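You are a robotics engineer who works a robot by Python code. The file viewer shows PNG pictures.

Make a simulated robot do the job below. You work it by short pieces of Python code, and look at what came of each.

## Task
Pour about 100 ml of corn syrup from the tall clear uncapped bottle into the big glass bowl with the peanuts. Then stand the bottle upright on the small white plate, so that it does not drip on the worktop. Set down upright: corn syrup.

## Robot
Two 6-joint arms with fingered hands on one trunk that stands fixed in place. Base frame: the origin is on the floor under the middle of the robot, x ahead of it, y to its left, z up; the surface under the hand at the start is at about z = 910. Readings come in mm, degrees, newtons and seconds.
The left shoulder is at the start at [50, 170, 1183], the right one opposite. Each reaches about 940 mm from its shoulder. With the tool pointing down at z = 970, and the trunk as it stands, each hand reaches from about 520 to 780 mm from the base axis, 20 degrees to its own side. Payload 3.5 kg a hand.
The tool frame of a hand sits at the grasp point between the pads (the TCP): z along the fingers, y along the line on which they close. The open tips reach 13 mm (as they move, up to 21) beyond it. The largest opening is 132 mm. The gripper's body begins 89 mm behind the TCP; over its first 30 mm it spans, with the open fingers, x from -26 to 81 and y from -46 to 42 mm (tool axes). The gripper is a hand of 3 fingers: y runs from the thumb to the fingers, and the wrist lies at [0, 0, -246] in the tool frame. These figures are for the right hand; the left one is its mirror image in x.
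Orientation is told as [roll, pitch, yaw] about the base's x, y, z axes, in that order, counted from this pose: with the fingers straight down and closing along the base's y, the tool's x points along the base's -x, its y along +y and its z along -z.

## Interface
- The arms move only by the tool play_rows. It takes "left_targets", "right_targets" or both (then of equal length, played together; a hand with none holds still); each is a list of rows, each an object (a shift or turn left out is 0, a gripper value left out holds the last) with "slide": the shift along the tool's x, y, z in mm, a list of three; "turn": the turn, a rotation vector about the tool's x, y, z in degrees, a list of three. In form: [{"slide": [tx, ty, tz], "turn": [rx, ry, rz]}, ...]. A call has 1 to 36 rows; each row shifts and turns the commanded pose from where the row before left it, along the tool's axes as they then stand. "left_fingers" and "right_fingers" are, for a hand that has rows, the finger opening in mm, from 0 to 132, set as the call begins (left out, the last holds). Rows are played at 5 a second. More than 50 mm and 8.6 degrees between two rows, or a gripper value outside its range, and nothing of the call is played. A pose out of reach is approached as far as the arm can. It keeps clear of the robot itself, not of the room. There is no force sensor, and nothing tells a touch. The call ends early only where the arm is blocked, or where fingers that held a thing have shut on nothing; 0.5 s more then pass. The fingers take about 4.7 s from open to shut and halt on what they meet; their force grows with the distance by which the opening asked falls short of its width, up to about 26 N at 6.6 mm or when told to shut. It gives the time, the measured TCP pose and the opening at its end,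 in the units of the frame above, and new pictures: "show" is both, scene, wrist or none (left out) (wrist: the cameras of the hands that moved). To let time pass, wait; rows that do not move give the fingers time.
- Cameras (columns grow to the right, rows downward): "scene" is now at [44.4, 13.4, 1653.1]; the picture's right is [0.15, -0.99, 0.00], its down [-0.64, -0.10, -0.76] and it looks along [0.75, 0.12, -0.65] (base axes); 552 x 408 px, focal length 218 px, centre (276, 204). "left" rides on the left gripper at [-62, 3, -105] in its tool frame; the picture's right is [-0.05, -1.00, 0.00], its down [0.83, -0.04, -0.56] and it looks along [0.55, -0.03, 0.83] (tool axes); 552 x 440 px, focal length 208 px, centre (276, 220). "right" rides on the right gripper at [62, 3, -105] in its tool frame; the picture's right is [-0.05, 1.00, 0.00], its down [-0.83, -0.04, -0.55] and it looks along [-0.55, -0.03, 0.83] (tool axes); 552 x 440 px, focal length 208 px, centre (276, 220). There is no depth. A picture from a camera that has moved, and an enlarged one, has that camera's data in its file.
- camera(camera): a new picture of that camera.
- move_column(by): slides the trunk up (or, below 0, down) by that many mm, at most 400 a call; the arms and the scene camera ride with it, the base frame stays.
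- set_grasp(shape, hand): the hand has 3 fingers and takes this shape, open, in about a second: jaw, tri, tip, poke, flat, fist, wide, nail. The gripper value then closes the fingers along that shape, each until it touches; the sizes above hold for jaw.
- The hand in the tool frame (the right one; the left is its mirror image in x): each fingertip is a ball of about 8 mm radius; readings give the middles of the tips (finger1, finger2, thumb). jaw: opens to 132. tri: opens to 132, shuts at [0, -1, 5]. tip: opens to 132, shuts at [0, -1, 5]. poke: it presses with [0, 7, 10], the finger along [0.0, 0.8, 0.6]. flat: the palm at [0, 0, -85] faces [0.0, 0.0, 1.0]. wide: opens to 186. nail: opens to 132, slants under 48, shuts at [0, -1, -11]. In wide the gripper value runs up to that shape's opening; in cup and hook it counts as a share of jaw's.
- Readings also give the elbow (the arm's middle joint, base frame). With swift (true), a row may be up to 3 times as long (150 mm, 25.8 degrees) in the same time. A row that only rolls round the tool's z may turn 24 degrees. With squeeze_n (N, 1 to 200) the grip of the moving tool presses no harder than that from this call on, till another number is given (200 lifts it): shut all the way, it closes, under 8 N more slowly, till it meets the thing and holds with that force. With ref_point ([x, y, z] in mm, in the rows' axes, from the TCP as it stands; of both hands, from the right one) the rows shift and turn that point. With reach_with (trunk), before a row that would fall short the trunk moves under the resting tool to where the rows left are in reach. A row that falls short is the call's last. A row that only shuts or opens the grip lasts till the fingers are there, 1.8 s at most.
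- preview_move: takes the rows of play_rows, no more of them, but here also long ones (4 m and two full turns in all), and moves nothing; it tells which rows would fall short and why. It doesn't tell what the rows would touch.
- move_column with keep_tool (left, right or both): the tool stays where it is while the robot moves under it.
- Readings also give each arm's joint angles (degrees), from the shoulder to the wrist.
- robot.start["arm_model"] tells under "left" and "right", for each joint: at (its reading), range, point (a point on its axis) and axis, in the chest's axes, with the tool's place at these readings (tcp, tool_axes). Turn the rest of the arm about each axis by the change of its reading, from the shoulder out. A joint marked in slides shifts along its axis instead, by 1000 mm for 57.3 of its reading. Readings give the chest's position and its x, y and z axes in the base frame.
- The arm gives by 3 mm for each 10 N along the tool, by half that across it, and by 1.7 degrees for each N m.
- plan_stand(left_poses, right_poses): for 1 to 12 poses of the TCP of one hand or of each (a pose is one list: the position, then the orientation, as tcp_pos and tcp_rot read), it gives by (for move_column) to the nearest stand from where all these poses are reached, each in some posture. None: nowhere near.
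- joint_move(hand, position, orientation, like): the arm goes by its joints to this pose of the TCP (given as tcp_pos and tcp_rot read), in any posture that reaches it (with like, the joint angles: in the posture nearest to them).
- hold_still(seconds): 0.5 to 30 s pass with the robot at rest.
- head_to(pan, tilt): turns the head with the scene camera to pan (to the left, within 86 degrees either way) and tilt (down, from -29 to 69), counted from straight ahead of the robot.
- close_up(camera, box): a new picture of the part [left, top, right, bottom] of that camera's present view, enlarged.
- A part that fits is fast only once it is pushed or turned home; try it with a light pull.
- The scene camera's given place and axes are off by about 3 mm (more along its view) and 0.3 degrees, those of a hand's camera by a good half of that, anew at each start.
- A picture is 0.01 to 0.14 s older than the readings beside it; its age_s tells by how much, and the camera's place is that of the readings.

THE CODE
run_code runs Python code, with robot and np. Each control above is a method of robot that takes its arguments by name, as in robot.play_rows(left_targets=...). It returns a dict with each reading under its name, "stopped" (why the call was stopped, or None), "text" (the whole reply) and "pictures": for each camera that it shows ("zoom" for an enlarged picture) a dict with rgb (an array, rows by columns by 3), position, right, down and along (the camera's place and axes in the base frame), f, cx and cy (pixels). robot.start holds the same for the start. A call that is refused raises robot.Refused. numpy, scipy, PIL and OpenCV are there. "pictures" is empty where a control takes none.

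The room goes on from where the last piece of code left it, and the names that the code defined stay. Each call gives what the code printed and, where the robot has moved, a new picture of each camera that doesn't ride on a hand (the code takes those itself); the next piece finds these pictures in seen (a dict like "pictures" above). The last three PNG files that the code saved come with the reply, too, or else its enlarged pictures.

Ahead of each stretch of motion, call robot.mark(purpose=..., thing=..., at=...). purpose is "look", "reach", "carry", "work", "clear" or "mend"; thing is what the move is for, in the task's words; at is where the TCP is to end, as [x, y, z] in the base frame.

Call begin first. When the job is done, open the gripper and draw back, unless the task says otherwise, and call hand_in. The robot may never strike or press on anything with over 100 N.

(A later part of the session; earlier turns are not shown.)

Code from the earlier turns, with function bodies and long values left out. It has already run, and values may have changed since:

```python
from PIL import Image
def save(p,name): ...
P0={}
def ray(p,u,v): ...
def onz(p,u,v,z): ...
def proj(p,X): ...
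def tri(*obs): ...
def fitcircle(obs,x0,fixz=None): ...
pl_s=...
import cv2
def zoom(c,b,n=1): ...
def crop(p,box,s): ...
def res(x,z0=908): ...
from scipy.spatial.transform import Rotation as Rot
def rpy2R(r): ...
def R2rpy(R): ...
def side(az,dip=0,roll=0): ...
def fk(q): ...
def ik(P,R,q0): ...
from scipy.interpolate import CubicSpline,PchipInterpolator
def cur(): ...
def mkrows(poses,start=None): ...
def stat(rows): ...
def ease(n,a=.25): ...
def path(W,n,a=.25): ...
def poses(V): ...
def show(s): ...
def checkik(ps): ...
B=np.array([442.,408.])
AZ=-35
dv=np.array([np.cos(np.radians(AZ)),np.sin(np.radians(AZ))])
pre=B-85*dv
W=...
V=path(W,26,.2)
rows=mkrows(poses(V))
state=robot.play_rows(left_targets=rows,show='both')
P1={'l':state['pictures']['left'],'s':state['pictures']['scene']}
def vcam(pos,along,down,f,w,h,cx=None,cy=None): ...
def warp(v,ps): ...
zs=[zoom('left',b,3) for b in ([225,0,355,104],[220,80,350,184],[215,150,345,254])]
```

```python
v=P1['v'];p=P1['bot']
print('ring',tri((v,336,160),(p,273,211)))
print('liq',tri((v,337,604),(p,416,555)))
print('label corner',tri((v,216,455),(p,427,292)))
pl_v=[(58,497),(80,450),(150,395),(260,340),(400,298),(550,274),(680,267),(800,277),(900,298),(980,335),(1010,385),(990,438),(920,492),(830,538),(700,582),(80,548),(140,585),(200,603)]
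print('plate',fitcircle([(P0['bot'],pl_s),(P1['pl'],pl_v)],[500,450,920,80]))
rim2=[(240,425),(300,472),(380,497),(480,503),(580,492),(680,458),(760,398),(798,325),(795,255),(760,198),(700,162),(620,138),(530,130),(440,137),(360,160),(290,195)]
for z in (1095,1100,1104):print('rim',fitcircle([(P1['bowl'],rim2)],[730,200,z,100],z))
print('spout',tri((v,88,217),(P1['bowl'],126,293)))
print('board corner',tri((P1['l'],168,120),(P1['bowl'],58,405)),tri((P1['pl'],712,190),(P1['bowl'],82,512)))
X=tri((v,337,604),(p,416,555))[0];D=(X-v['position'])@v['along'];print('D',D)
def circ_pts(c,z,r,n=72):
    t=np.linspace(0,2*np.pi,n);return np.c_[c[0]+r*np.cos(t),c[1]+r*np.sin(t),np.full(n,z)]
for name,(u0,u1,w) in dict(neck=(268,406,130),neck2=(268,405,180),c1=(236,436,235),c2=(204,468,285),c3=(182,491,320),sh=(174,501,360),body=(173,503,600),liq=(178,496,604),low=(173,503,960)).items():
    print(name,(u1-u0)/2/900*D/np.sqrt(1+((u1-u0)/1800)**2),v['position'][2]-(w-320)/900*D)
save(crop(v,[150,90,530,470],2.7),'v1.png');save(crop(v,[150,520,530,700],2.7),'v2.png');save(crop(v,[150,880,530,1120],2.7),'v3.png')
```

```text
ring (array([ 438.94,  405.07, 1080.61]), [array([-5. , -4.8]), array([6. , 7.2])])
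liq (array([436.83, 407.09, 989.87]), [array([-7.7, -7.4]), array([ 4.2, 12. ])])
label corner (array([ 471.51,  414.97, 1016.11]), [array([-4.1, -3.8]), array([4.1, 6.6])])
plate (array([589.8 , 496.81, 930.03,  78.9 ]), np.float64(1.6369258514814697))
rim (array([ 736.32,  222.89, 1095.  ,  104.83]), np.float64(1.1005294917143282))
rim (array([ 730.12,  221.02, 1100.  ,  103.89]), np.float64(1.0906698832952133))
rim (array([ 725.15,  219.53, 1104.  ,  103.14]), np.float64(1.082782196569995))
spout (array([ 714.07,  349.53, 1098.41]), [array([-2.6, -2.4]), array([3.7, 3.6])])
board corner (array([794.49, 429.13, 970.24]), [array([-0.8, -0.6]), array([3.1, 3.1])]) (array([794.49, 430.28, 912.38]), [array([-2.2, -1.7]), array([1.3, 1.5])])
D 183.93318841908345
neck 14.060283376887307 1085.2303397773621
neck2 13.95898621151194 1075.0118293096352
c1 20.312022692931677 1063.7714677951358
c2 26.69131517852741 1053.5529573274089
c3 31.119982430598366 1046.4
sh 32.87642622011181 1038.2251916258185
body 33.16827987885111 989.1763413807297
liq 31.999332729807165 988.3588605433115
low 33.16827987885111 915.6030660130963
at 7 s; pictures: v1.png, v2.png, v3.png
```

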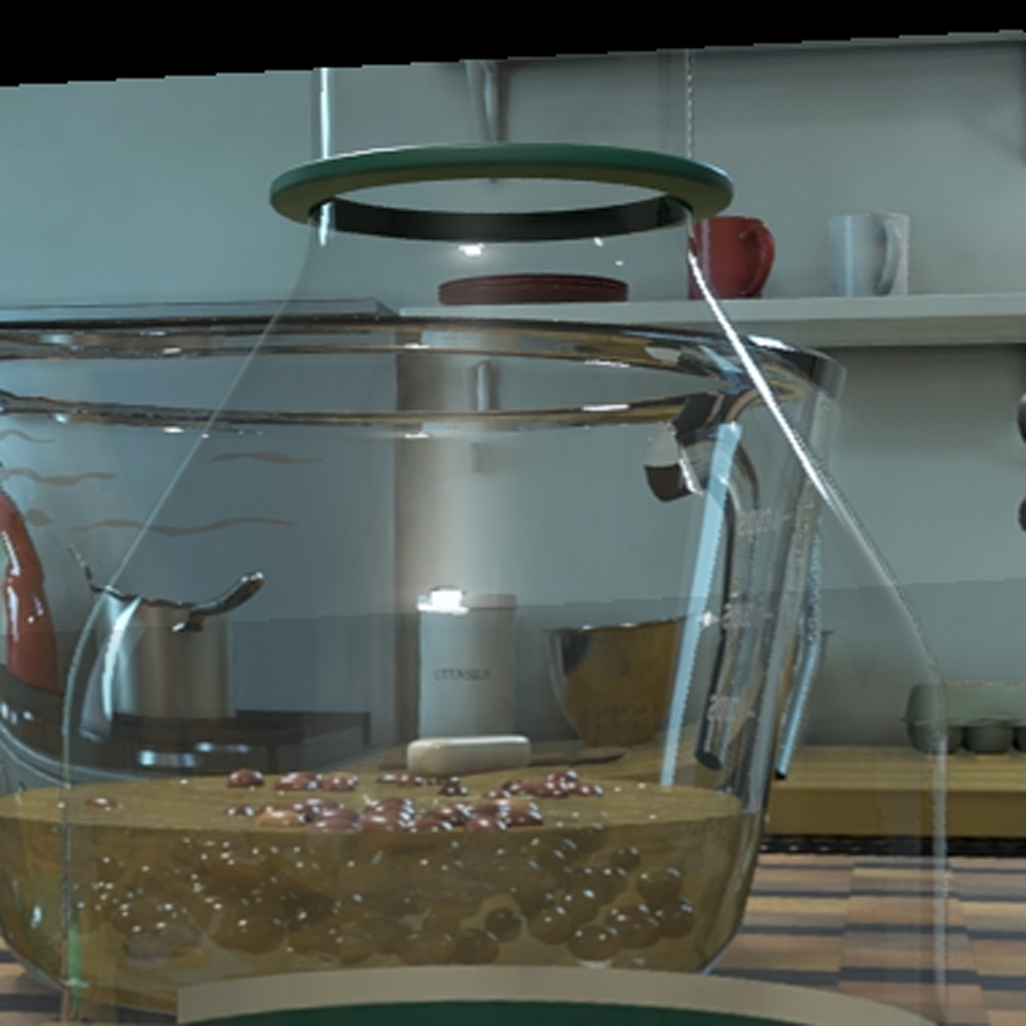

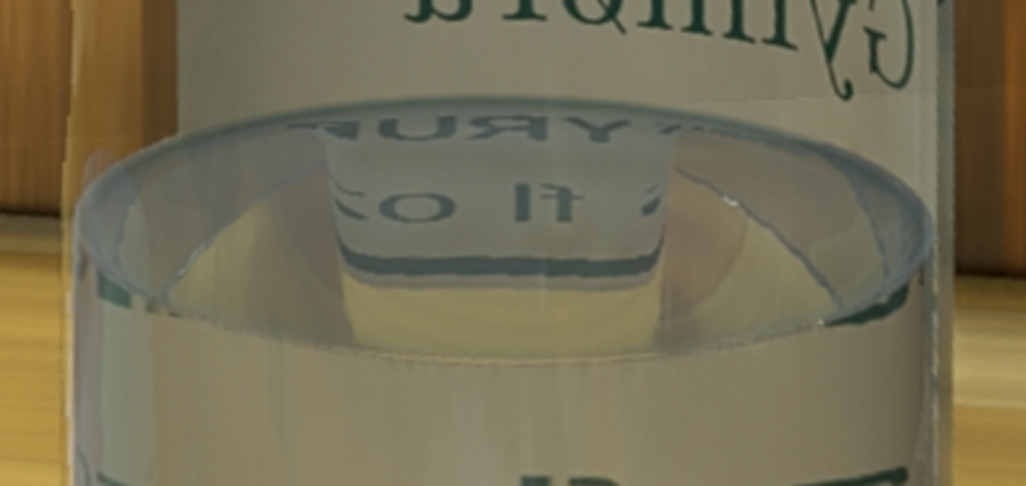

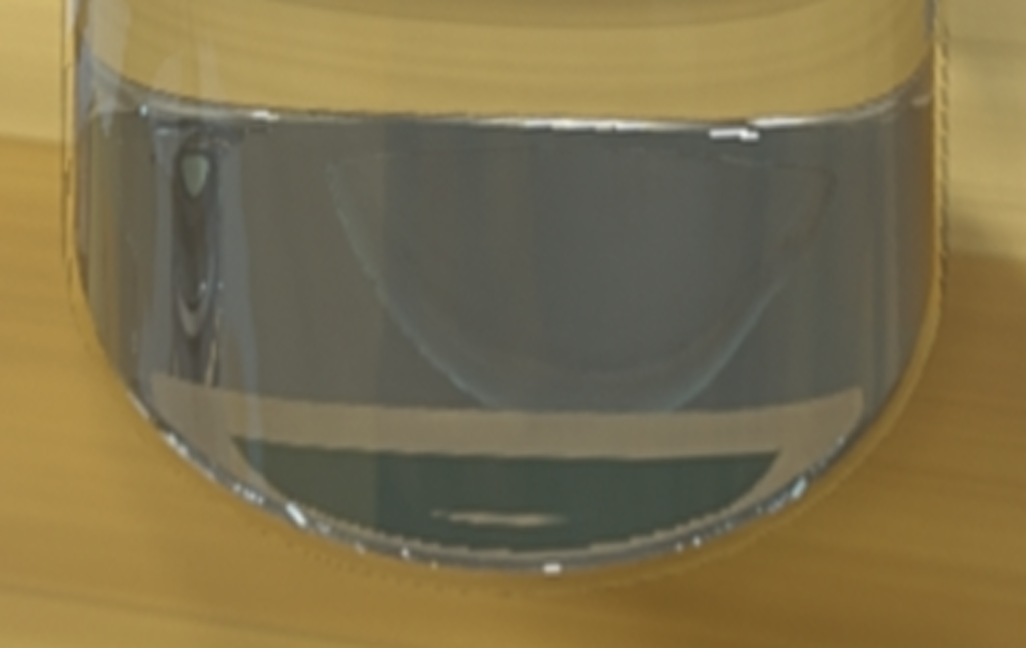

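```python
B=np.array([437.5,405.3])
P,R=cur()
V=path([[*P,AZ,0,0],[*B,985.5,AZ,0,0]],6,.4);rows=mkrows(poses(V));stat(rows)
state=robot.play_rows(left_targets=rows,left_fingers=90);show(state)
state=robot.play_rows(left_targets=[{}],left_fingers=0,squeeze_n=22,show='wrist');show(state)
P2={'l':state['pictures']['left']};save(crop(P2['l'],[0,0,552,440],2),'l.png')
P2['s']=crop(zoom('scene',[120,222,220,312],2),[0,0,552,408],2);save(P2['s'],'s.png')
```

```text
6 max step 19.107336692318768 0.2236067750451323
time_s 8.3
stopped None
left_tcp_pos [439.4, 404.7, 984.8]
left_tcp_rot [147.7, -89.7, 177.2]
left_opening 87.7
left_fingertips [[-12.6, 53.4, 6.4], [12.6, 53.2, 6.0], [0.3, -54.1, 4.1]]
left_joint angles [63.6, 64.7, 0.0, 2.6, 86.6, -97.8, -25.7]
right_tcp_pos [663.0, -13.1, 1079.9]
chest position [-0.1, 1.1, 1182.9]
time_s 11.0
stopped None
left_tcp_pos [438.9, 405.2, 985.0]
left_tcp_rot [151.3, -89.7, 173.6]
left_opening 59.2
left_fingertips [[-11.4, 38.1, 4.8], [12.4, 36.9, 4.5], [-0.3, -39.3, 3.5]]
left_joint angles [63.7, 64.8, 0.0, 2.6, 86.6, -97.9, -25.6]
right_tcp_pos [663.0, -13.1, 1079.8]
chest position [-0.1, 1.0, 1182.9]
at 11 s; pictures: scene, l.png, s.png
```

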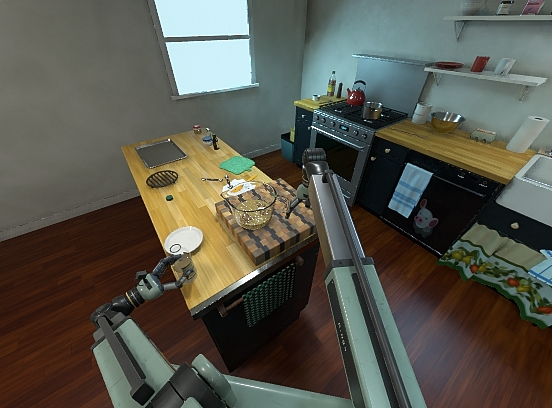

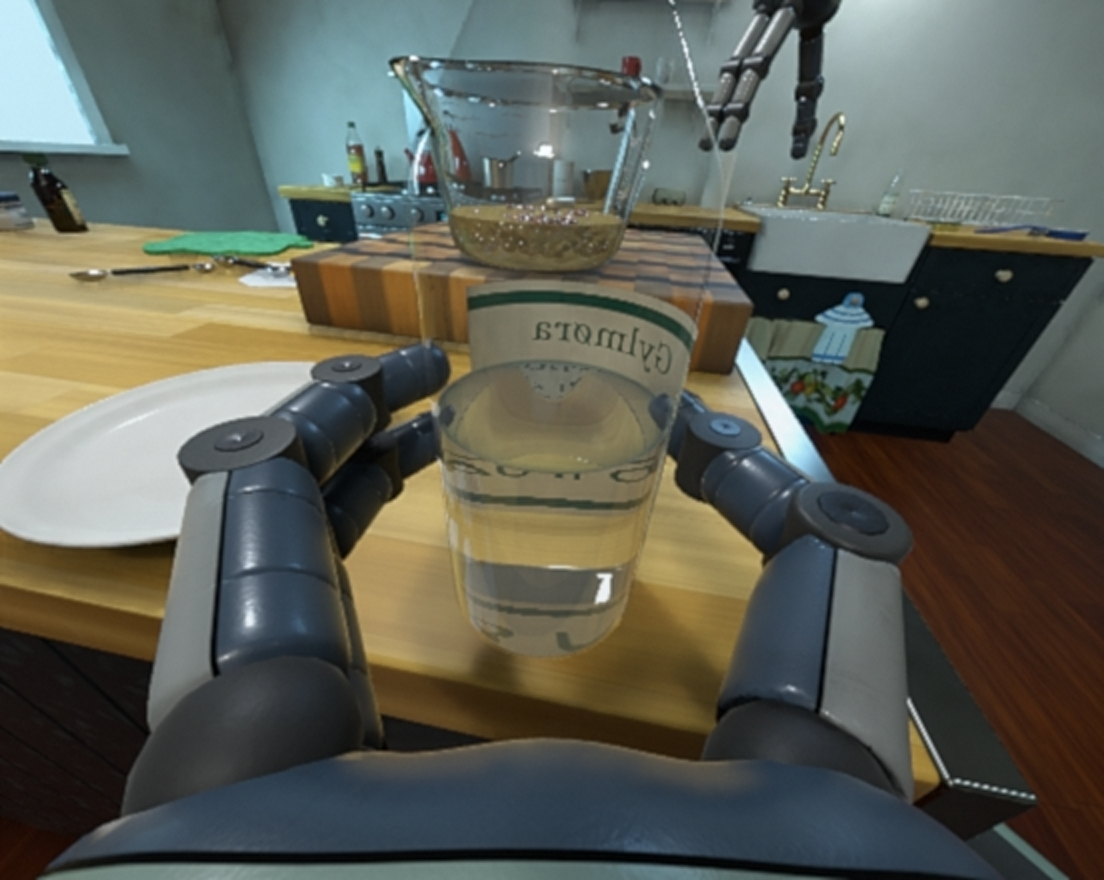

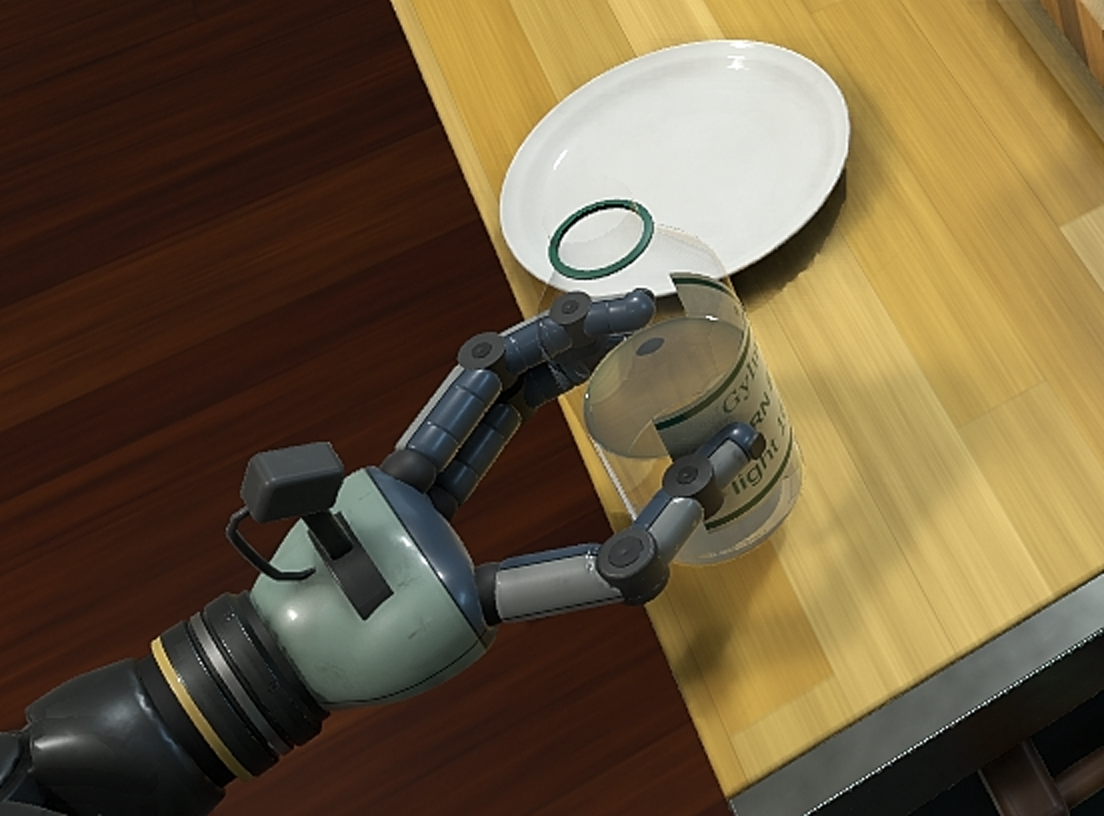

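```python
def handview(n=2):
    base=robot.camera(camera='left')['pictures']['left']
    zs=[zoom('left',b,n) for b in ([190,0,380,150],[190,110,380,260],[190,200,380,350])]
    return [base]+zs
hv=handview(3);P2['hv']=hv
P2['v']=warp(vcam(hv[0]['position'],[*dv,0],[0,0,-1],550,560,1200,cy=150),hv);save(P2['v'],'v.png')
print(hv[0]['position'],(hv[0]['position']-P1['l']['position'])@np.r_[dv,0])
Pg,Rg=cur()
save(crop(P2['v'],[100,100,520,400],2.4),'v1.png');save(crop(P2['v'],[100,350,520,650],2.4),'v2.png')
```

```text
[ 353.6  468.  1045.4] 80.81776443387226
at 11 s; pictures: v.png, v1.png, v2.png
```

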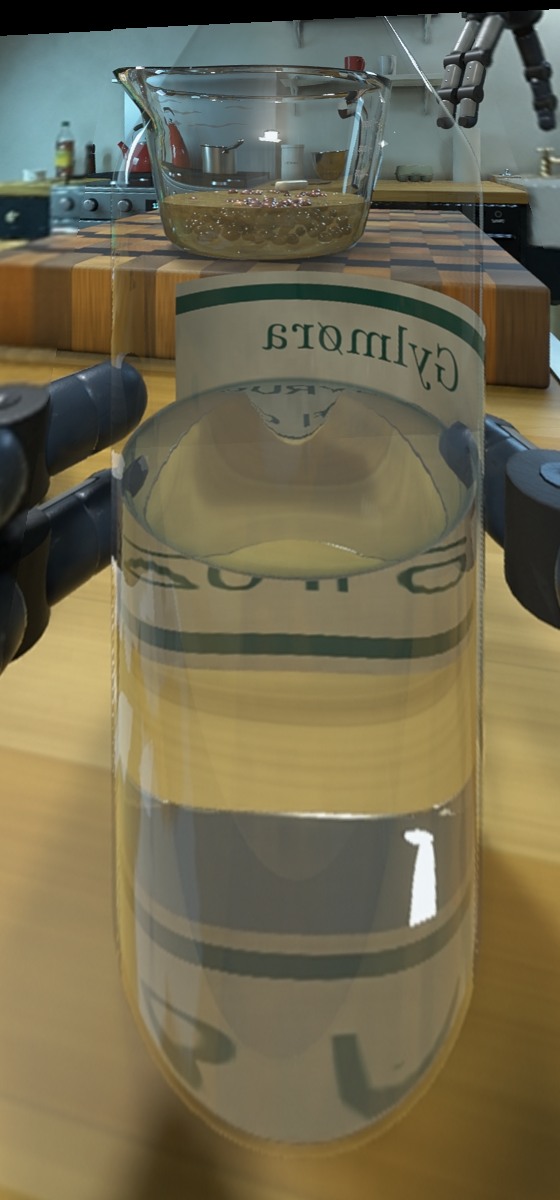

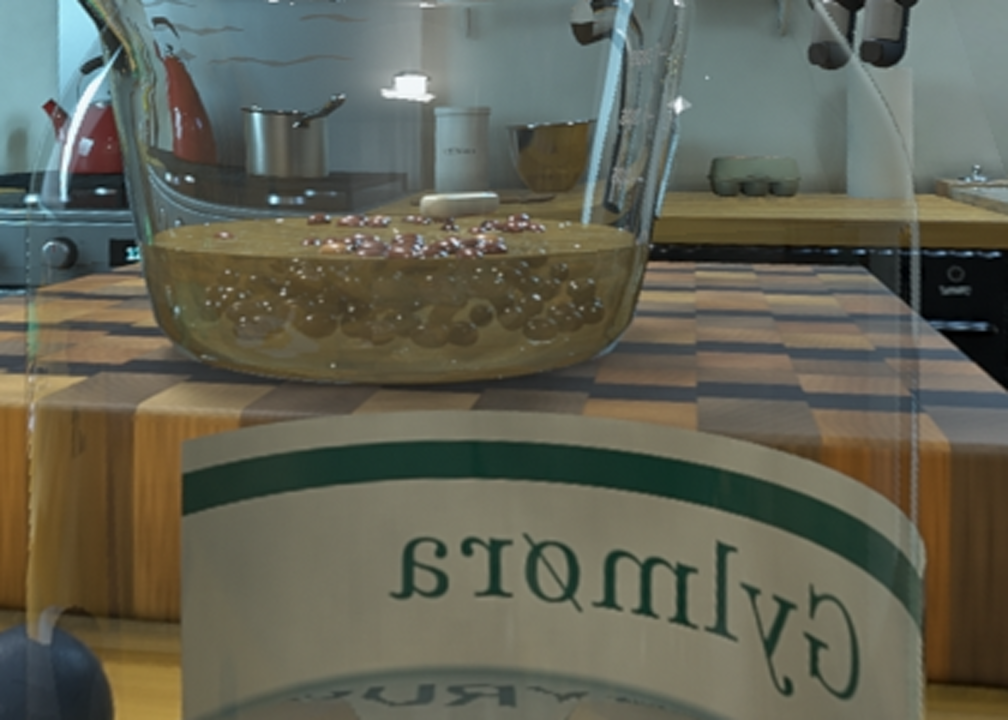

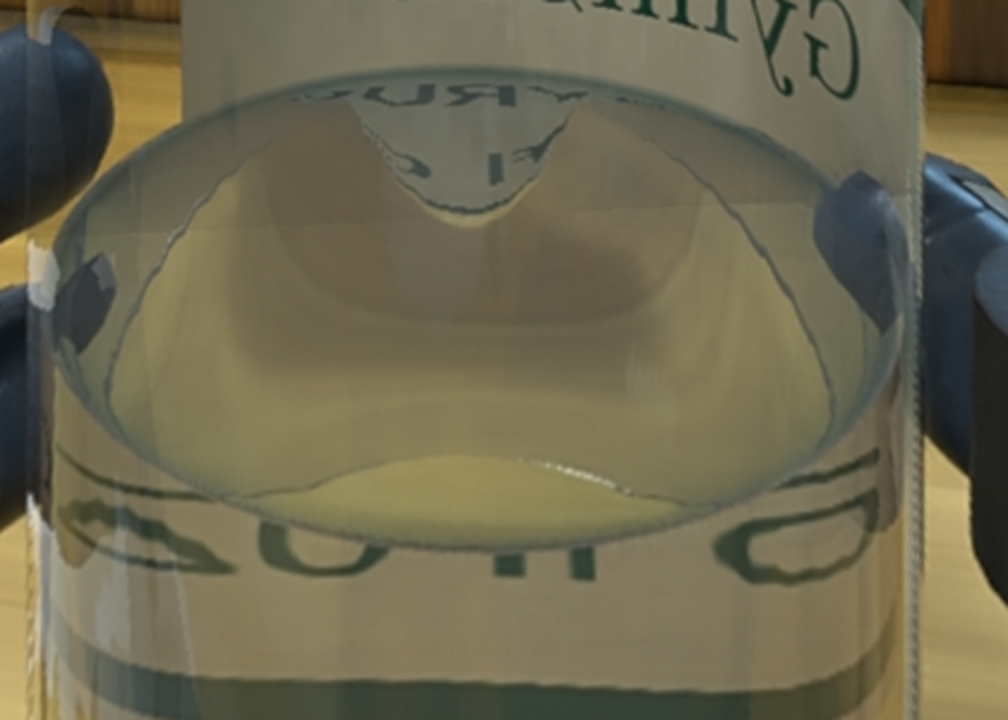

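```python
HB=73.0 # tool x of the bottle's base
prof_h=np.array([1.5,4,126,130,134,141.5,152,162,185.5]);prof_r=np.array([30.5,32,32,31.6,30,25.6,19.2,13,13])
hs=np.arange(1.75,185.5,.5);rs=np.interp(hs,prof_h,prof_r)
def vol_head(th,h):
    # liquid volume (ml) with its surface h mm over the lip, at tilt th
    t=np.radians(th);zl=185.5*np.cos(t)-13*np.sin(t)+h
    s=np.clip((zl-hs*np.cos(t))/np.sin(t)/rs,-1,1)
    return np.sum(rs**2*(np.arcsin(s)+s*np.sqrt(1-s*s)+np.pi/2))*.5/1000
from scipy.optimize import brentq
V0=np.sum(np.pi*rs[hs<77.5]**2)*.5/1000;print('V0',V0)
for th in (70,76,78,80,82,84,86,88,89,90,92,94,96,100):
    print(th,round(vol_head(th,0)),[round(brentq(lambda h:vol_head(th,h)-Vv,-60,80),1) for Vv in (V0,V0-50,V0-100)])
C=np.array([726.,219.]);RIMZ=1104
rimpts=np.r_[circ_pts(C,RIMZ,103,120),circ_pts(C,RIMZ,97,120),circ_pts(C,RIMZ-20,100,120),circ_pts(C,RIMZ-45,96,120),np.linspace([714,351,1102],[685,315,1104],10),np.linspace([714,351,1102],[750,320,1104],10)]
def clear(P,R):
    T=(rimpts-P)@R
    h=HB-T[:,0];rr=np.hypot(T[:,1],T[:,2]+1.5)
    db=np.min(np.hypot(h[:,None]-hs[None,::4],np.maximum(0,rr[:,None]-rs[None,::4]-1.3)))
    def seg(a,b,r):
        a=np.array(a,float);b=np.array(b,float);t=np.clip((T-a)@(b-a)/((b-a)@(b-a)),0,1);return np.min(np.linalg.norm(T-a-t[:,None]*(b-a),axis=1))-r
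    dt=min(seg([0,-39,4],[0,-65,-45],13),seg([0,-65,-45],[0,-35,-90],14))
    def box(lo,hi):return np.min(np.linalg.norm(np.maximum(0,np.maximum(np.array(lo)-T,T-np.array(hi))),axis=1))
    return np.array([db,dt,box([-35,-46,-250],[35,46,-85]),box([-85,-25,-150],[0,28,-85])])
LIP=np.array([-112.5,-13,-1.5]);AZP=-40
bd=np.array([np.cos(np.radians(AZP+90)),np.sin(np.radians(AZP+90))])
def pourpose(th,back,z):
    R=side(AZP,0,th);return np.r_[C+back*bd,z]-R@LIP,R
for th,back,z in [(30,90,1255),(45,60,1230),(60,38,1203),(70,28,1183),(80,24,1164),(88,22,1150),(95,22,1145)]:
    P,R=pourpose(th,back,z);print(th,P,clear(P,R),ik(P,R,np.array([30,85,0,12,90,-70,-90.])))
```

```text
V0 244.12014713590452
70 412 [-24.3, -30.4, -36.8]
76 355 [-12.7, -18.3, -24.3]
78 325 [-8.8, -14.3, -20.1]
80 291 [-4.9, -10.4, -16.1]
82 255 [-1.1, -6.4, -12.0]
84 219 [2.6, -2.6, -8.1]
86 182 [6.2, 1.2, -4.1]
88 147 [9.8, 4.9, -0.3]
89 129 [11.6, 6.7, 1.6]
90 112 [13.4, 8.5, 3.4]
92 81 [16.9, 12.1, 7.0]
94 52 [20.5, 15.6, 10.6]
96 29 [24.1, 19.1, 14.1]
100 9 [31.4, 26.1, 20.9]
30 [ 828.39  338.69 1164.07] [44.01 14.51 40.45 65.02] [ 28.97  88.37   0.    14.58  90.61 -68.98 -31.71]
45 [ 822.76  331.98 1159.64] [38.46 -1.03 33.67 54.68] [ 28.7   87.98  -0.    14.12  90.78 -68.72 -47.14]
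60 [ 818.38  326.76 1158.01] [33.    1.04 26.45 47.45] [ 28.48  87.82   0.    13.76  90.85 -68.5  -62.32]
70 [ 815.96  323.87 1156.74] [28.35  5.95 20.37 41.37] [ 28.36  87.69  -0.    13.56  90.9  -68.39 -72.45]
80 [ 815.24  323.02 1157.27] [25.14 13.5  15.59 36.59] [ 28.33  87.74   0.    13.5   90.89 -68.35 -82.4 ]
88 [ 813.85  321.36 1159.07] [22.92 18.46 12.89 32.6 ] [ 28.26  87.89   0.    13.38  90.83 -68.28 -90.24]
95 [ 812.6   319.87 1167.76] [27.13 24.72 18.65 31.45] [ 28.19  88.64   0.    13.26  90.53 -68.2  -96.43]
at 11 s; pictures: none, as the robot has not moved
```

```python
P,R=cur()
Pe,_=pourpose(76,24,1184)
print(Pe)
W=[[*P,AZ,0,0],[P[0]+3,P[1]+1,1030,AZ,0,0],[520,415,1135,AZ-1,0,0],[660,415,1200,-38,0,8],[775,385,1210,AZP,0,32],[815,340,1195,AZP,0,58],[*Pe,AZP,0,76]]
V=path(W,30,.22);ps=poses(V);rows=mkrows(ps);stat(rows)
q=np.array(state['left_joint angles'])
for v_,(P_,R_) in zip(V,ps):q=ik(P_,R_,q);print(v_,clear(P_,R_),q[[0,1,3,5]])
print(robot.preview_move(left_targets=rows)['text'])
P2['rb']=zoom('right',[440,115,552,215],4);save(crop(P2['rb'],[0,0,552,440],2),'rb.png')
P2['bowl']=zoom('scene',[222,180,290,232],4)
```

```text
[ 814.76  322.45 1169.4 ]
30 max step 29.55032521966381 6.14939481279967
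[438.92 405.24 988.39 -35.     0.     0.  ] [214.36 242.77 332.55 325.43] [ 63.53  65.14   2.46 -97.73]
[439.21 405.38 998.29 -35.     0.     0.  ] [212.62 240.03 330.74 324.49] [ 63.5   66.27   2.24 -97.78]
[ 440.24  405.72 1013.77  -35.      0.      0.  ] [209.67 236.02 327.87 323.22] [ 63.39  68.1    1.94 -97.79]
[ 442.28  406.3  1032.77  -35.      0.      0.  ] [206.04 231.73 323.87 321.84] [ 63.18  70.42   1.63 -97.71]
[ 449.12  407.69 1054.45  -35.07    0.      0.  ] [200.26 222.78 317.36 317.03] [ 62.44  73.25   1.5  -97.19]
[ 462.96  409.95 1077.81  -35.24    0.      0.  ] [190.28 208.46 307.02 307.02] [ 60.95  76.44   1.66 -96.02]
[ 481.77  412.44 1100.46  -35.49    0.      0.  ] [176.76 192.08 293.17 293.17] [ 58.99  79.58   2.1  -94.41]
[ 502.55  414.36 1120.54  -35.77    0.      0.  ] [162.01 176.47 277.51 278.04] [ 56.9   82.31   2.7  -92.65]
[ 522.7   415.   1137.06  -36.04    0.      0.01] [147.58 162.88 261.73 264.05] [ 54.9   84.48   3.33 -90.94]
[ 544.27  415.   1151.98  -36.33    0.      0.43] [132.53 149.93 244.89 250.05] [ 52.83  86.36   4.06 -89.17]
[ 568.5   415.   1166.22  -36.66    0.      1.42] [117.03 137.66 227.39 235.78] [ 50.65  88.09   4.97 -87.32]
[ 594.17  415.   1179.02  -37.02    0.      2.87] [102.17 127.13 210.45 222.25] [ 48.49  89.55   5.99 -85.52]
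[ 620.02  415.   1189.57  -37.39    0.      4.64] [ 83.84 118.95 194.99 210.11] [ 46.46  90.68   7.09 -83.86]
[ 644.84  415.   1197.09  -37.76    0.      6.63] [ 68.56 112.65 181.55 199.55] [ 44.65  91.42   8.18 -82.42]
[ 667.67  414.82 1201.03  -38.13    0.      8.79] [ 58.17 103.77 169.87 186.71] [ 43.07  91.76   9.21 -81.21]
[ 690.73  412.42 1203.81  -38.56    0.     11.86] [ 51.57  94.22 152.84 171.59] [ 41.42  91.98  10.21 -79.99]
[ 713.84  407.76 1206.19  -39.03    0.     15.85] [ 50.58  86.03 134.37 156.48] [ 39.7   92.15  11.16 -78.74]
[ 735.77  401.53 1208.08  -39.47    0.     20.49] [ 56.31  80.72 117.55 142.83] [ 38.02  92.26  12.02 -77.51]
[ 755.32  394.4  1209.36  -39.81    0.     25.49] [ 67.    74.17 103.99 131.48] [ 36.47  92.33  12.75 -76.3 ]
[ 771.27  387.05 1209.97  -39.99    0.     30.57] [ 76.88  65.2   94.41 122.67] [ 35.13  92.35  13.29 -75.14]
[ 783.94  379.06 1209.45  -40.      0.     35.71] [ 82.03  57.48  87.31 114.89] [ 33.93  92.29  13.63 -73.95]
[ 796.21  368.56 1207.09  -40.      0.     41.36] [ 81.24  50.28  80.42 105.89] [ 32.58  92.07  13.88 -72.6 ]
[ 806.58  357.09 1203.32  -40.      0.     47.36] [78.34 42.42 74.22 97.12] [ 31.27  91.74  14.03 -71.28]
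[ 813.34  346.38 1198.67  -40.      0.     53.51] [73.5  34.32 67.85 89.24] [ 30.18  91.33  14.04 -70.19]
[ 815.    338.28 1193.72  -40.      0.     59.41] [67.32 26.88 61.04 82.02] [ 29.5   90.91  13.89 -69.51]
[ 814.99  332.24 1187.31  -40.      0.     64.82] [59.6  19.9  52.54 73.54] [ 29.04  90.36  13.71 -69.05]
[ 814.94  327.72 1180.37  -40.      0.     69.45] [51.38 14.3  43.66 64.62] [ 28.7   89.76  13.59 -68.71]
[ 814.86  324.7  1174.52  -40.      0.     73.01] [44.41 11.75 36.05 57.04] [ 28.47  89.24  13.5  -68.48]
[ 814.79  322.99 1170.71  -40.      0.     75.24] [39.86 11.23 31.09 52.09] [ 28.34  88.91  13.46 -68.35]
[ 814.76  322.45 1169.4   -40.      0.     76.  ] [38.27 11.3  29.38 50.38] [ 28.3   88.79  13.44 -68.31]
every row is in reach
left fingertips at the last pose, as now bent (base frame): [[815.0, 318.0, 1209.0], [830.0, 335.0, 1203.0], [810.0, 313.0, 1132.0]]
at 11 s; pictures: scene, rb.png
```

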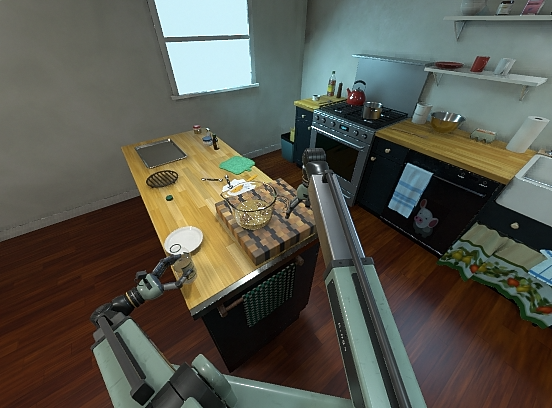

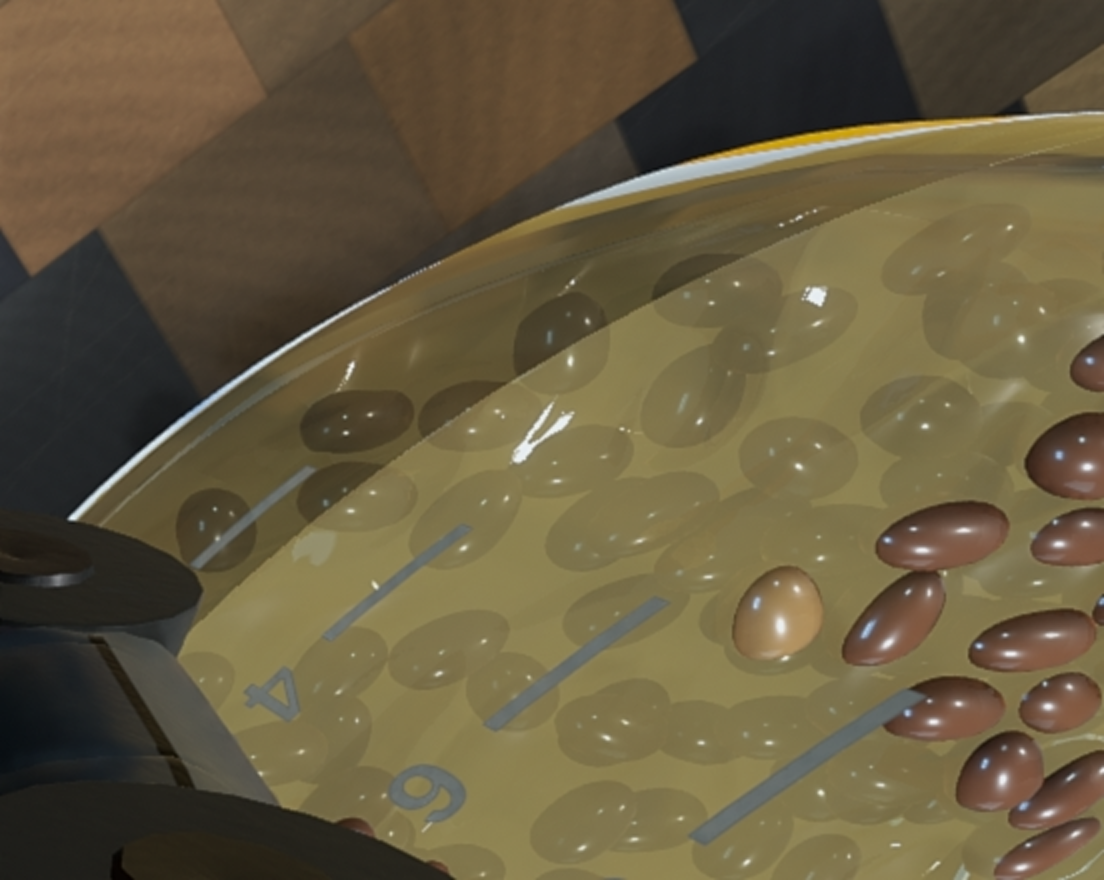

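```python
Pe,_=pourpose(76,26,1187)
W[-1]=[*Pe,AZP,0,76]
V=path(W,30,.22);rows=mkrows(poses(V));stat(rows)
robot.mark(purpose='carry',thing='bottle of corn syrup to the big glass bowl',at=[float(x) for x in Pe])
state=robot.play_rows(left_targets=rows);show(state)
def toolview(n=1):
    hv=handview(n);P,R=cur()
    return warp(vcam(hv[0]['position'],R[:,2],R[:,0],550,560,1200,cy=150),hv)
def tilt():
    P,R=cur();return np.degrees(np.arccos(-R[2,0])),np.degrees(np.arcsin(R[2,2]))
print(tilt())
P3={'v':toolview(2)};save(P3['v'],'v.png')
P3['s']=crop(zoom('scene',[190,135,300,235],1),[0,0,552,408],2);save(P3['s'],'s.png')
P3['rb']=zoom('right',[440,115,552,215],2)
print(robot.camera(camera='scene').get('time_s'))
```

```text
30 max step 29.49302299443917 6.142212286702884
time_s 17.8
stopped None
left_tcp_pos [814.1, 325.3, 1171.6]
left_tcp_rot [89.8, -14.4, -130.0]
left_opening 58.9
left_fingertips [[-12.2, 36.8, 5.4], [12.4, 36.9, 4.5], [-0.3, -39.3, 3.5]]
left_joint angles [28.6, 89.2, 0.0, 13.4, 90.1, -68.7, -76.6]
right_tcp_pos [663.4, -13.4, 1080.1]
chest position [1.2, -0.1, 1182.3]
(np.float64(75.60000000000001), np.float64(-0.19371660789536763))
None
at 18 s; pictures: scene, v.png, s.png
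```

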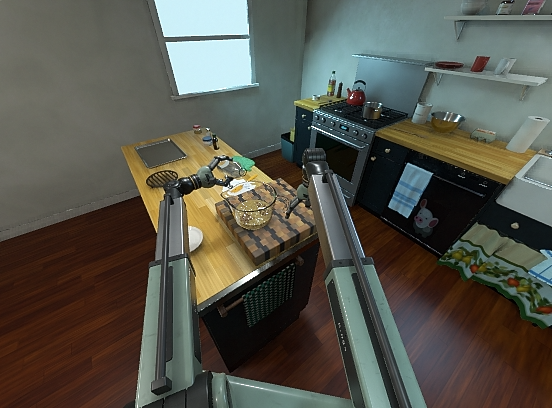

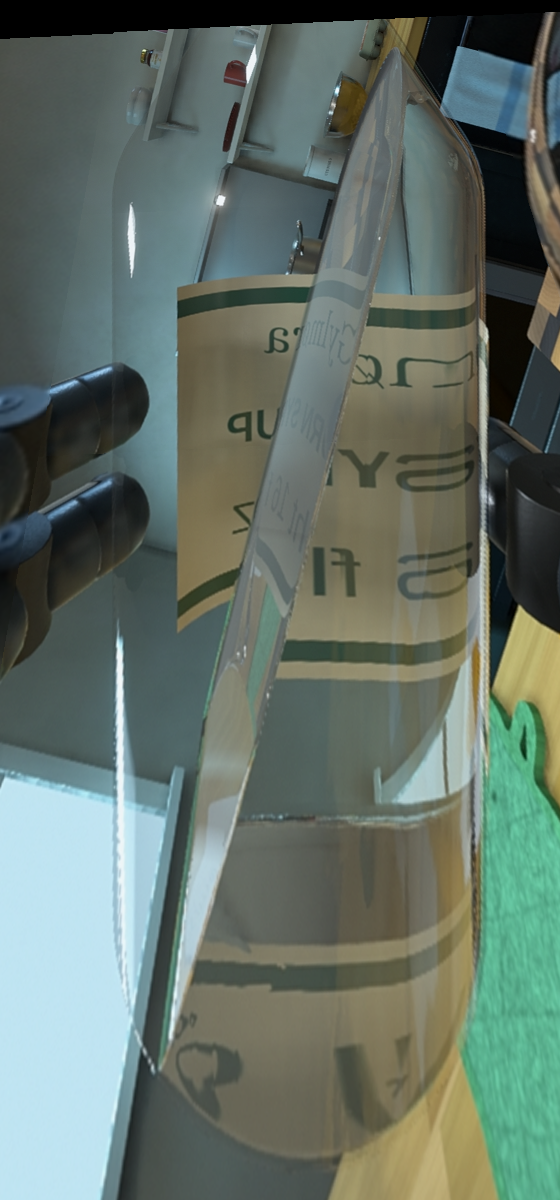

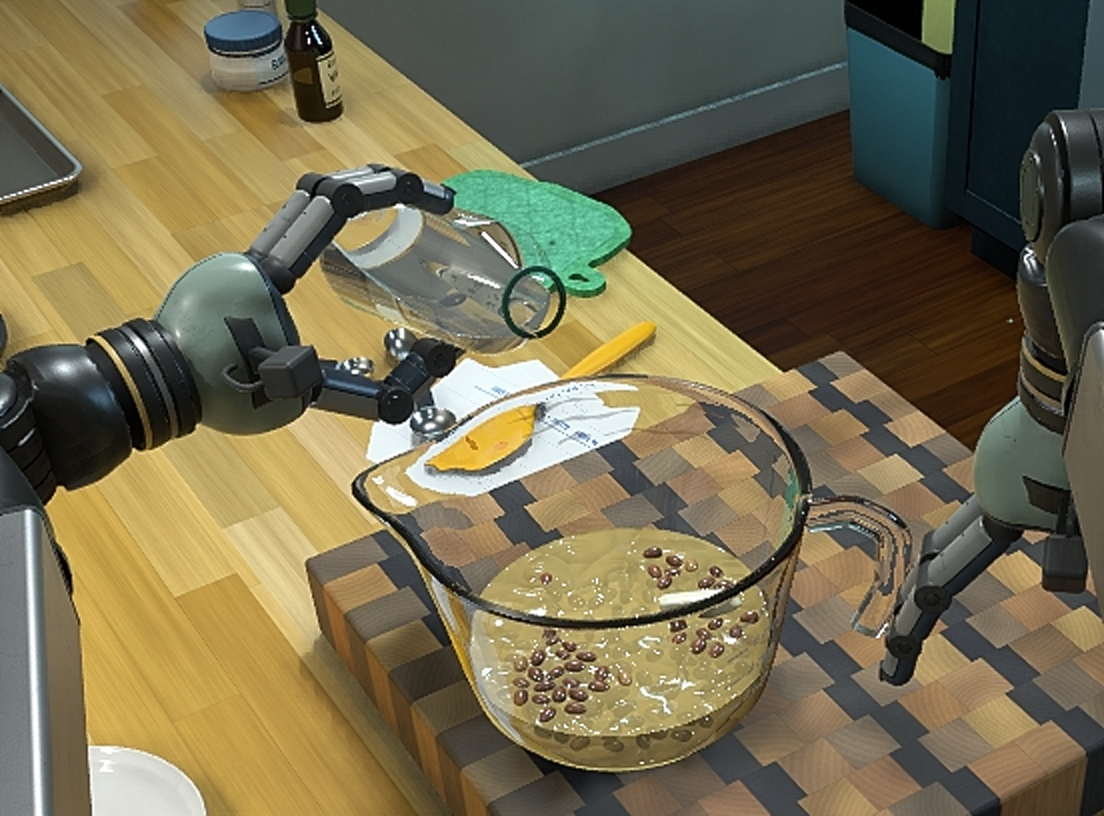

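```python
from scipy.ndimage import map_coordinates,gaussian_filter
P,R=cur()
camT=R.T@(P3['v']['position']-P);print(camT)
TV=vcam(camT,[0,0,1],[1,0,0],550,560,1200,cy=150)
Y0=-0.5;Z0=-1.5
def outline(th,h):
    t=np.radians(th);zl=185.5*np.cos(t)-13*np.sin(t)+h
    s=(zl-hs*np.cos(t))/np.sin(t);m=(np.abs(s)<rs)&(hs<150)&(hs>5);w=np.sqrt(rs[m]**2-s[m]**2)
    return [proj(TV,np.c_[HB-hs[m],s[m]+Y0,Z0+sg*w]) for sg in (-1,1)]
def edgemap(v):
    g=gaussian_filter(v['rgb'].astype(np.float32),(1.2,1.2,0),order=(0,1,0));return np.sqrt(np.minimum(np.linalg.norm(g,axis=2),10))
def fitlevel(v,th,dths=(-1,-.5,0,.5,1),vmin=90,vmax=270):
    E=edgemap(v);out=[]
    for d in dths:
        h0=brentq(lambda h:vol_head(th+d,h)-vmin,-150,80);h1=brentq(lambda h:vol_head(th+d,h)-vmax,-150,80)
        for h in np.arange(h0,h1,.1):
            sc=[map_coordinates(E,[o[::2,1]-.5,o[::2,0]-.5],order=1).mean() for o in outline(th+d,h)]
            out.append((sc[0]+sc[1],sc[0],sc[1],th+d,h))
    out=np.array(out);res=[]
    for k in range(3):
        b=out[np.argmax(out[:,k])];res.append((b[k],b[3],b[4],vol_head(b[3],b[4])))
    return np.array(res)
def overlay(v,th,h):
    im=v['rgb'].copy()
    for o,c in zip(outline(th,h),[(255,0,0),(0,255,255)]):
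        for u,w in o[::12]:cv2.circle(im,(int(u),int(w)),1,c,-1)
    return np.ascontiguousarray(np.rot90(im,-1))
import time;t0=time.time()
r_=fitlevel(P3['v'],75.6,np.arange(-3,2,.5));print(r_,time.time()-t0)
t0=time.time();v4=toolview(1);print(time.time()-t0)
r4=fitlevel(v4,75.6,np.arange(-3,2,.5));print(r4)
Image.fromarray(np.vstack([overlay(P3['v'],*r_[0,1:3]),overlay(v4,*r4[0,1:3])])).save('v.png')
print('ring',proj(P3['s'],P+R@[HB-168.5,0,-1.5]),'lip',P+R@LIP)
```

```text
[ -63.43    3.58 -105.67]
[[  5.76  75.6  -12.49 252.57]
 [  2.66  75.6  -12.49 252.57]
 [  3.14  75.6  -12.39 253.46]] 0.26902031898498535
1.9989211559295654
[[  5.73  75.6  -12.39 253.46]
 [  2.64  75.6  -12.49 252.57]
 [  3.12  75.6  -12.39 253.46]]
ring [536.44 297.53] lip [ 740.8   240.35 1186.99]
at 18 s; pictures: v.png
```

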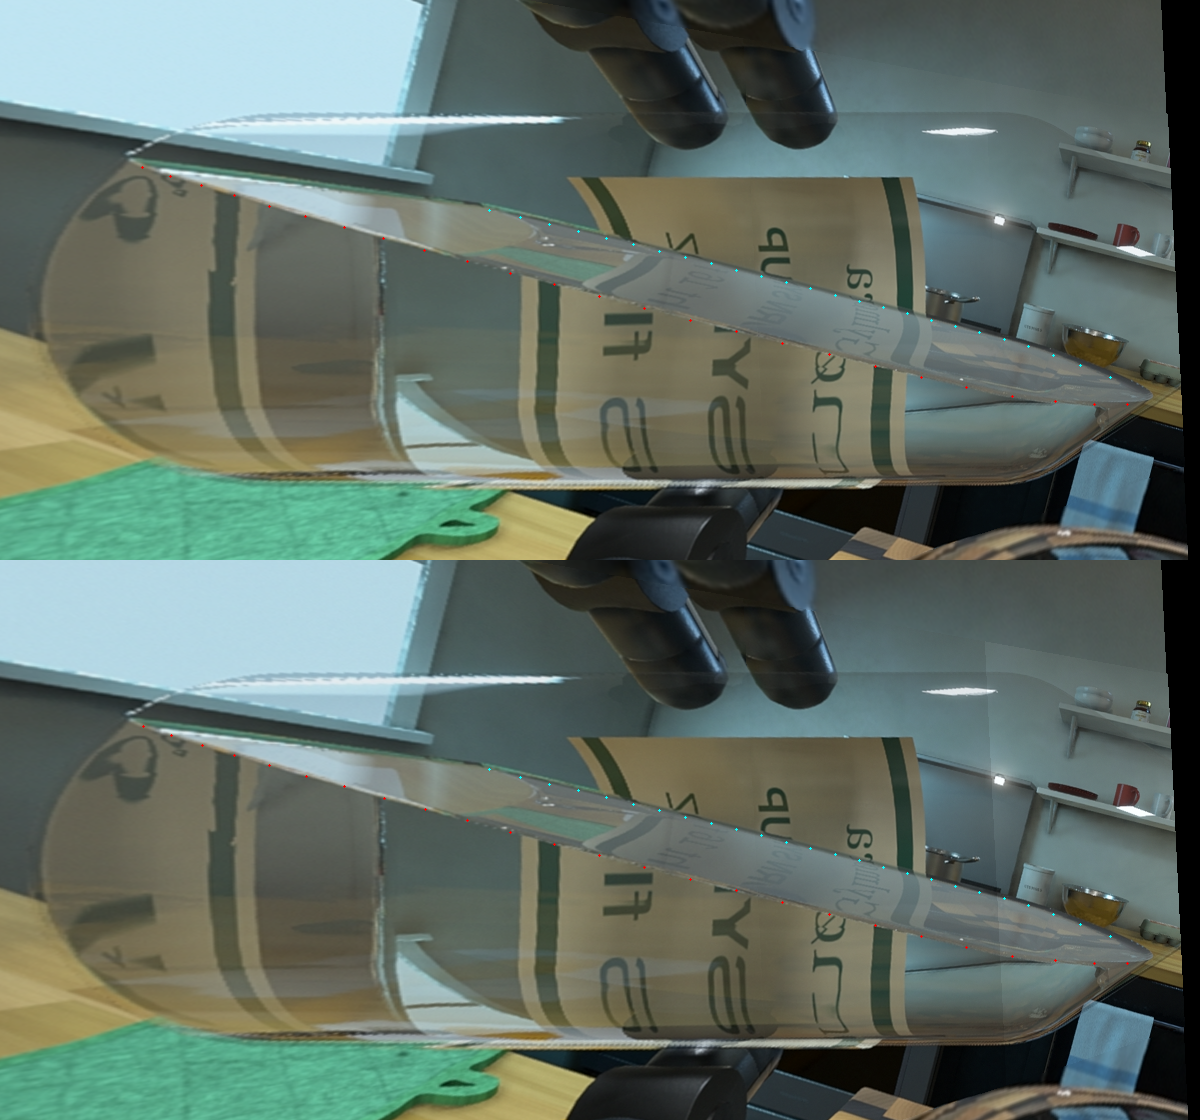

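```python
Y0=0.2
Vs=fitlevel(v4,75.6)[0,3];print('start volume',Vs)
def quick():
    z=zoom('left',[190,20,380,330],1);P,R=cur()
    return warp(vcam(z['position'],R[:,2],R[:,0],550,560,1200,cy=150),[z])
t0=time.time();print(fitlevel(quick(),75.6),time.time()-t0)
def lipz(th):return np.interp(th,[60,76,82,88,95,100],[1222,1187,1170,1154,1145,1142])
def lipb(th):return np.interp(th,[60,76,88,100],[38,26,22,22])
def tiltto(th1,n):
    global state
    th0=tilt()[0];ps=[pourpose(t,lipb(t),lipz(t)) for t in th0+(th1-th0)*ease(n,.4)]
    state=robot.play_rows(left_targets=mkrows(ps))
robot.mark(purpose='work',thing='pour about 100 ml of corn syrup into the big glass bowl',at=[float(x) for x in pourpose(88,22,1154)[0]])
tiltto(87.5,10);show(state);print(tilt())
log=[]
def meas():
    v=quick();th=tilt()[0];r=fitlevel(v,th,(-.4,0,.4));log.append((state['time_s'],th,r[0,3]));print(state['time_s'],round(th,1),r[0],r[1:,3]);return v,r
v1,r1=meas()
state=robot.hold_still(seconds=1.5)
v2,r2=meas()
s_=zoom('scene',[205,150,290,232],1)
Image.fromarray(np.vstack([overlay(v1,*r1[0,1:3]),overlay(v2,*r2[0,1:3])])).save('v.png');save(crop(s_,[0,0,552,408],2),'s.png')
```

```text
start volume 247.2056144534546
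[[  5.53  75.6  -13.09 247.21]
 [  2.54  75.1  -13.89 248.69]
 [  3.01  75.6  -13.19 246.31]] 1.3095064163208008
time_s 20.1
stopped None
left_tcp_pos [813.7, 321.4, 1164.4]
left_tcp_rot [89.9, -2.3, -130.1]
left_opening 58.9
left_fingertips [[-12.2, 36.8, 5.4], [12.4, 36.9, 4.5], [-0.3, -39.3, 3.5]]
left_joint angles [28.3, 88.5, 0.0, 13.4, 90.6, -68.4, -89.4]
right_tcp_pos [663.4, -13.4, 1080.1]
chest position [1.2, -0.2, 1182.3]
(np.float64(87.7), np.float64(-0.09991943942973203))
20.1 87.7 [  5.62  88.1   10.72 251.73] [252.76 248.93]
22.0 87.8 [  5.39  87.8    8.73 236.81] [236.81 226.87]
at 23 s; pictures: scene, v.png, s.png
```

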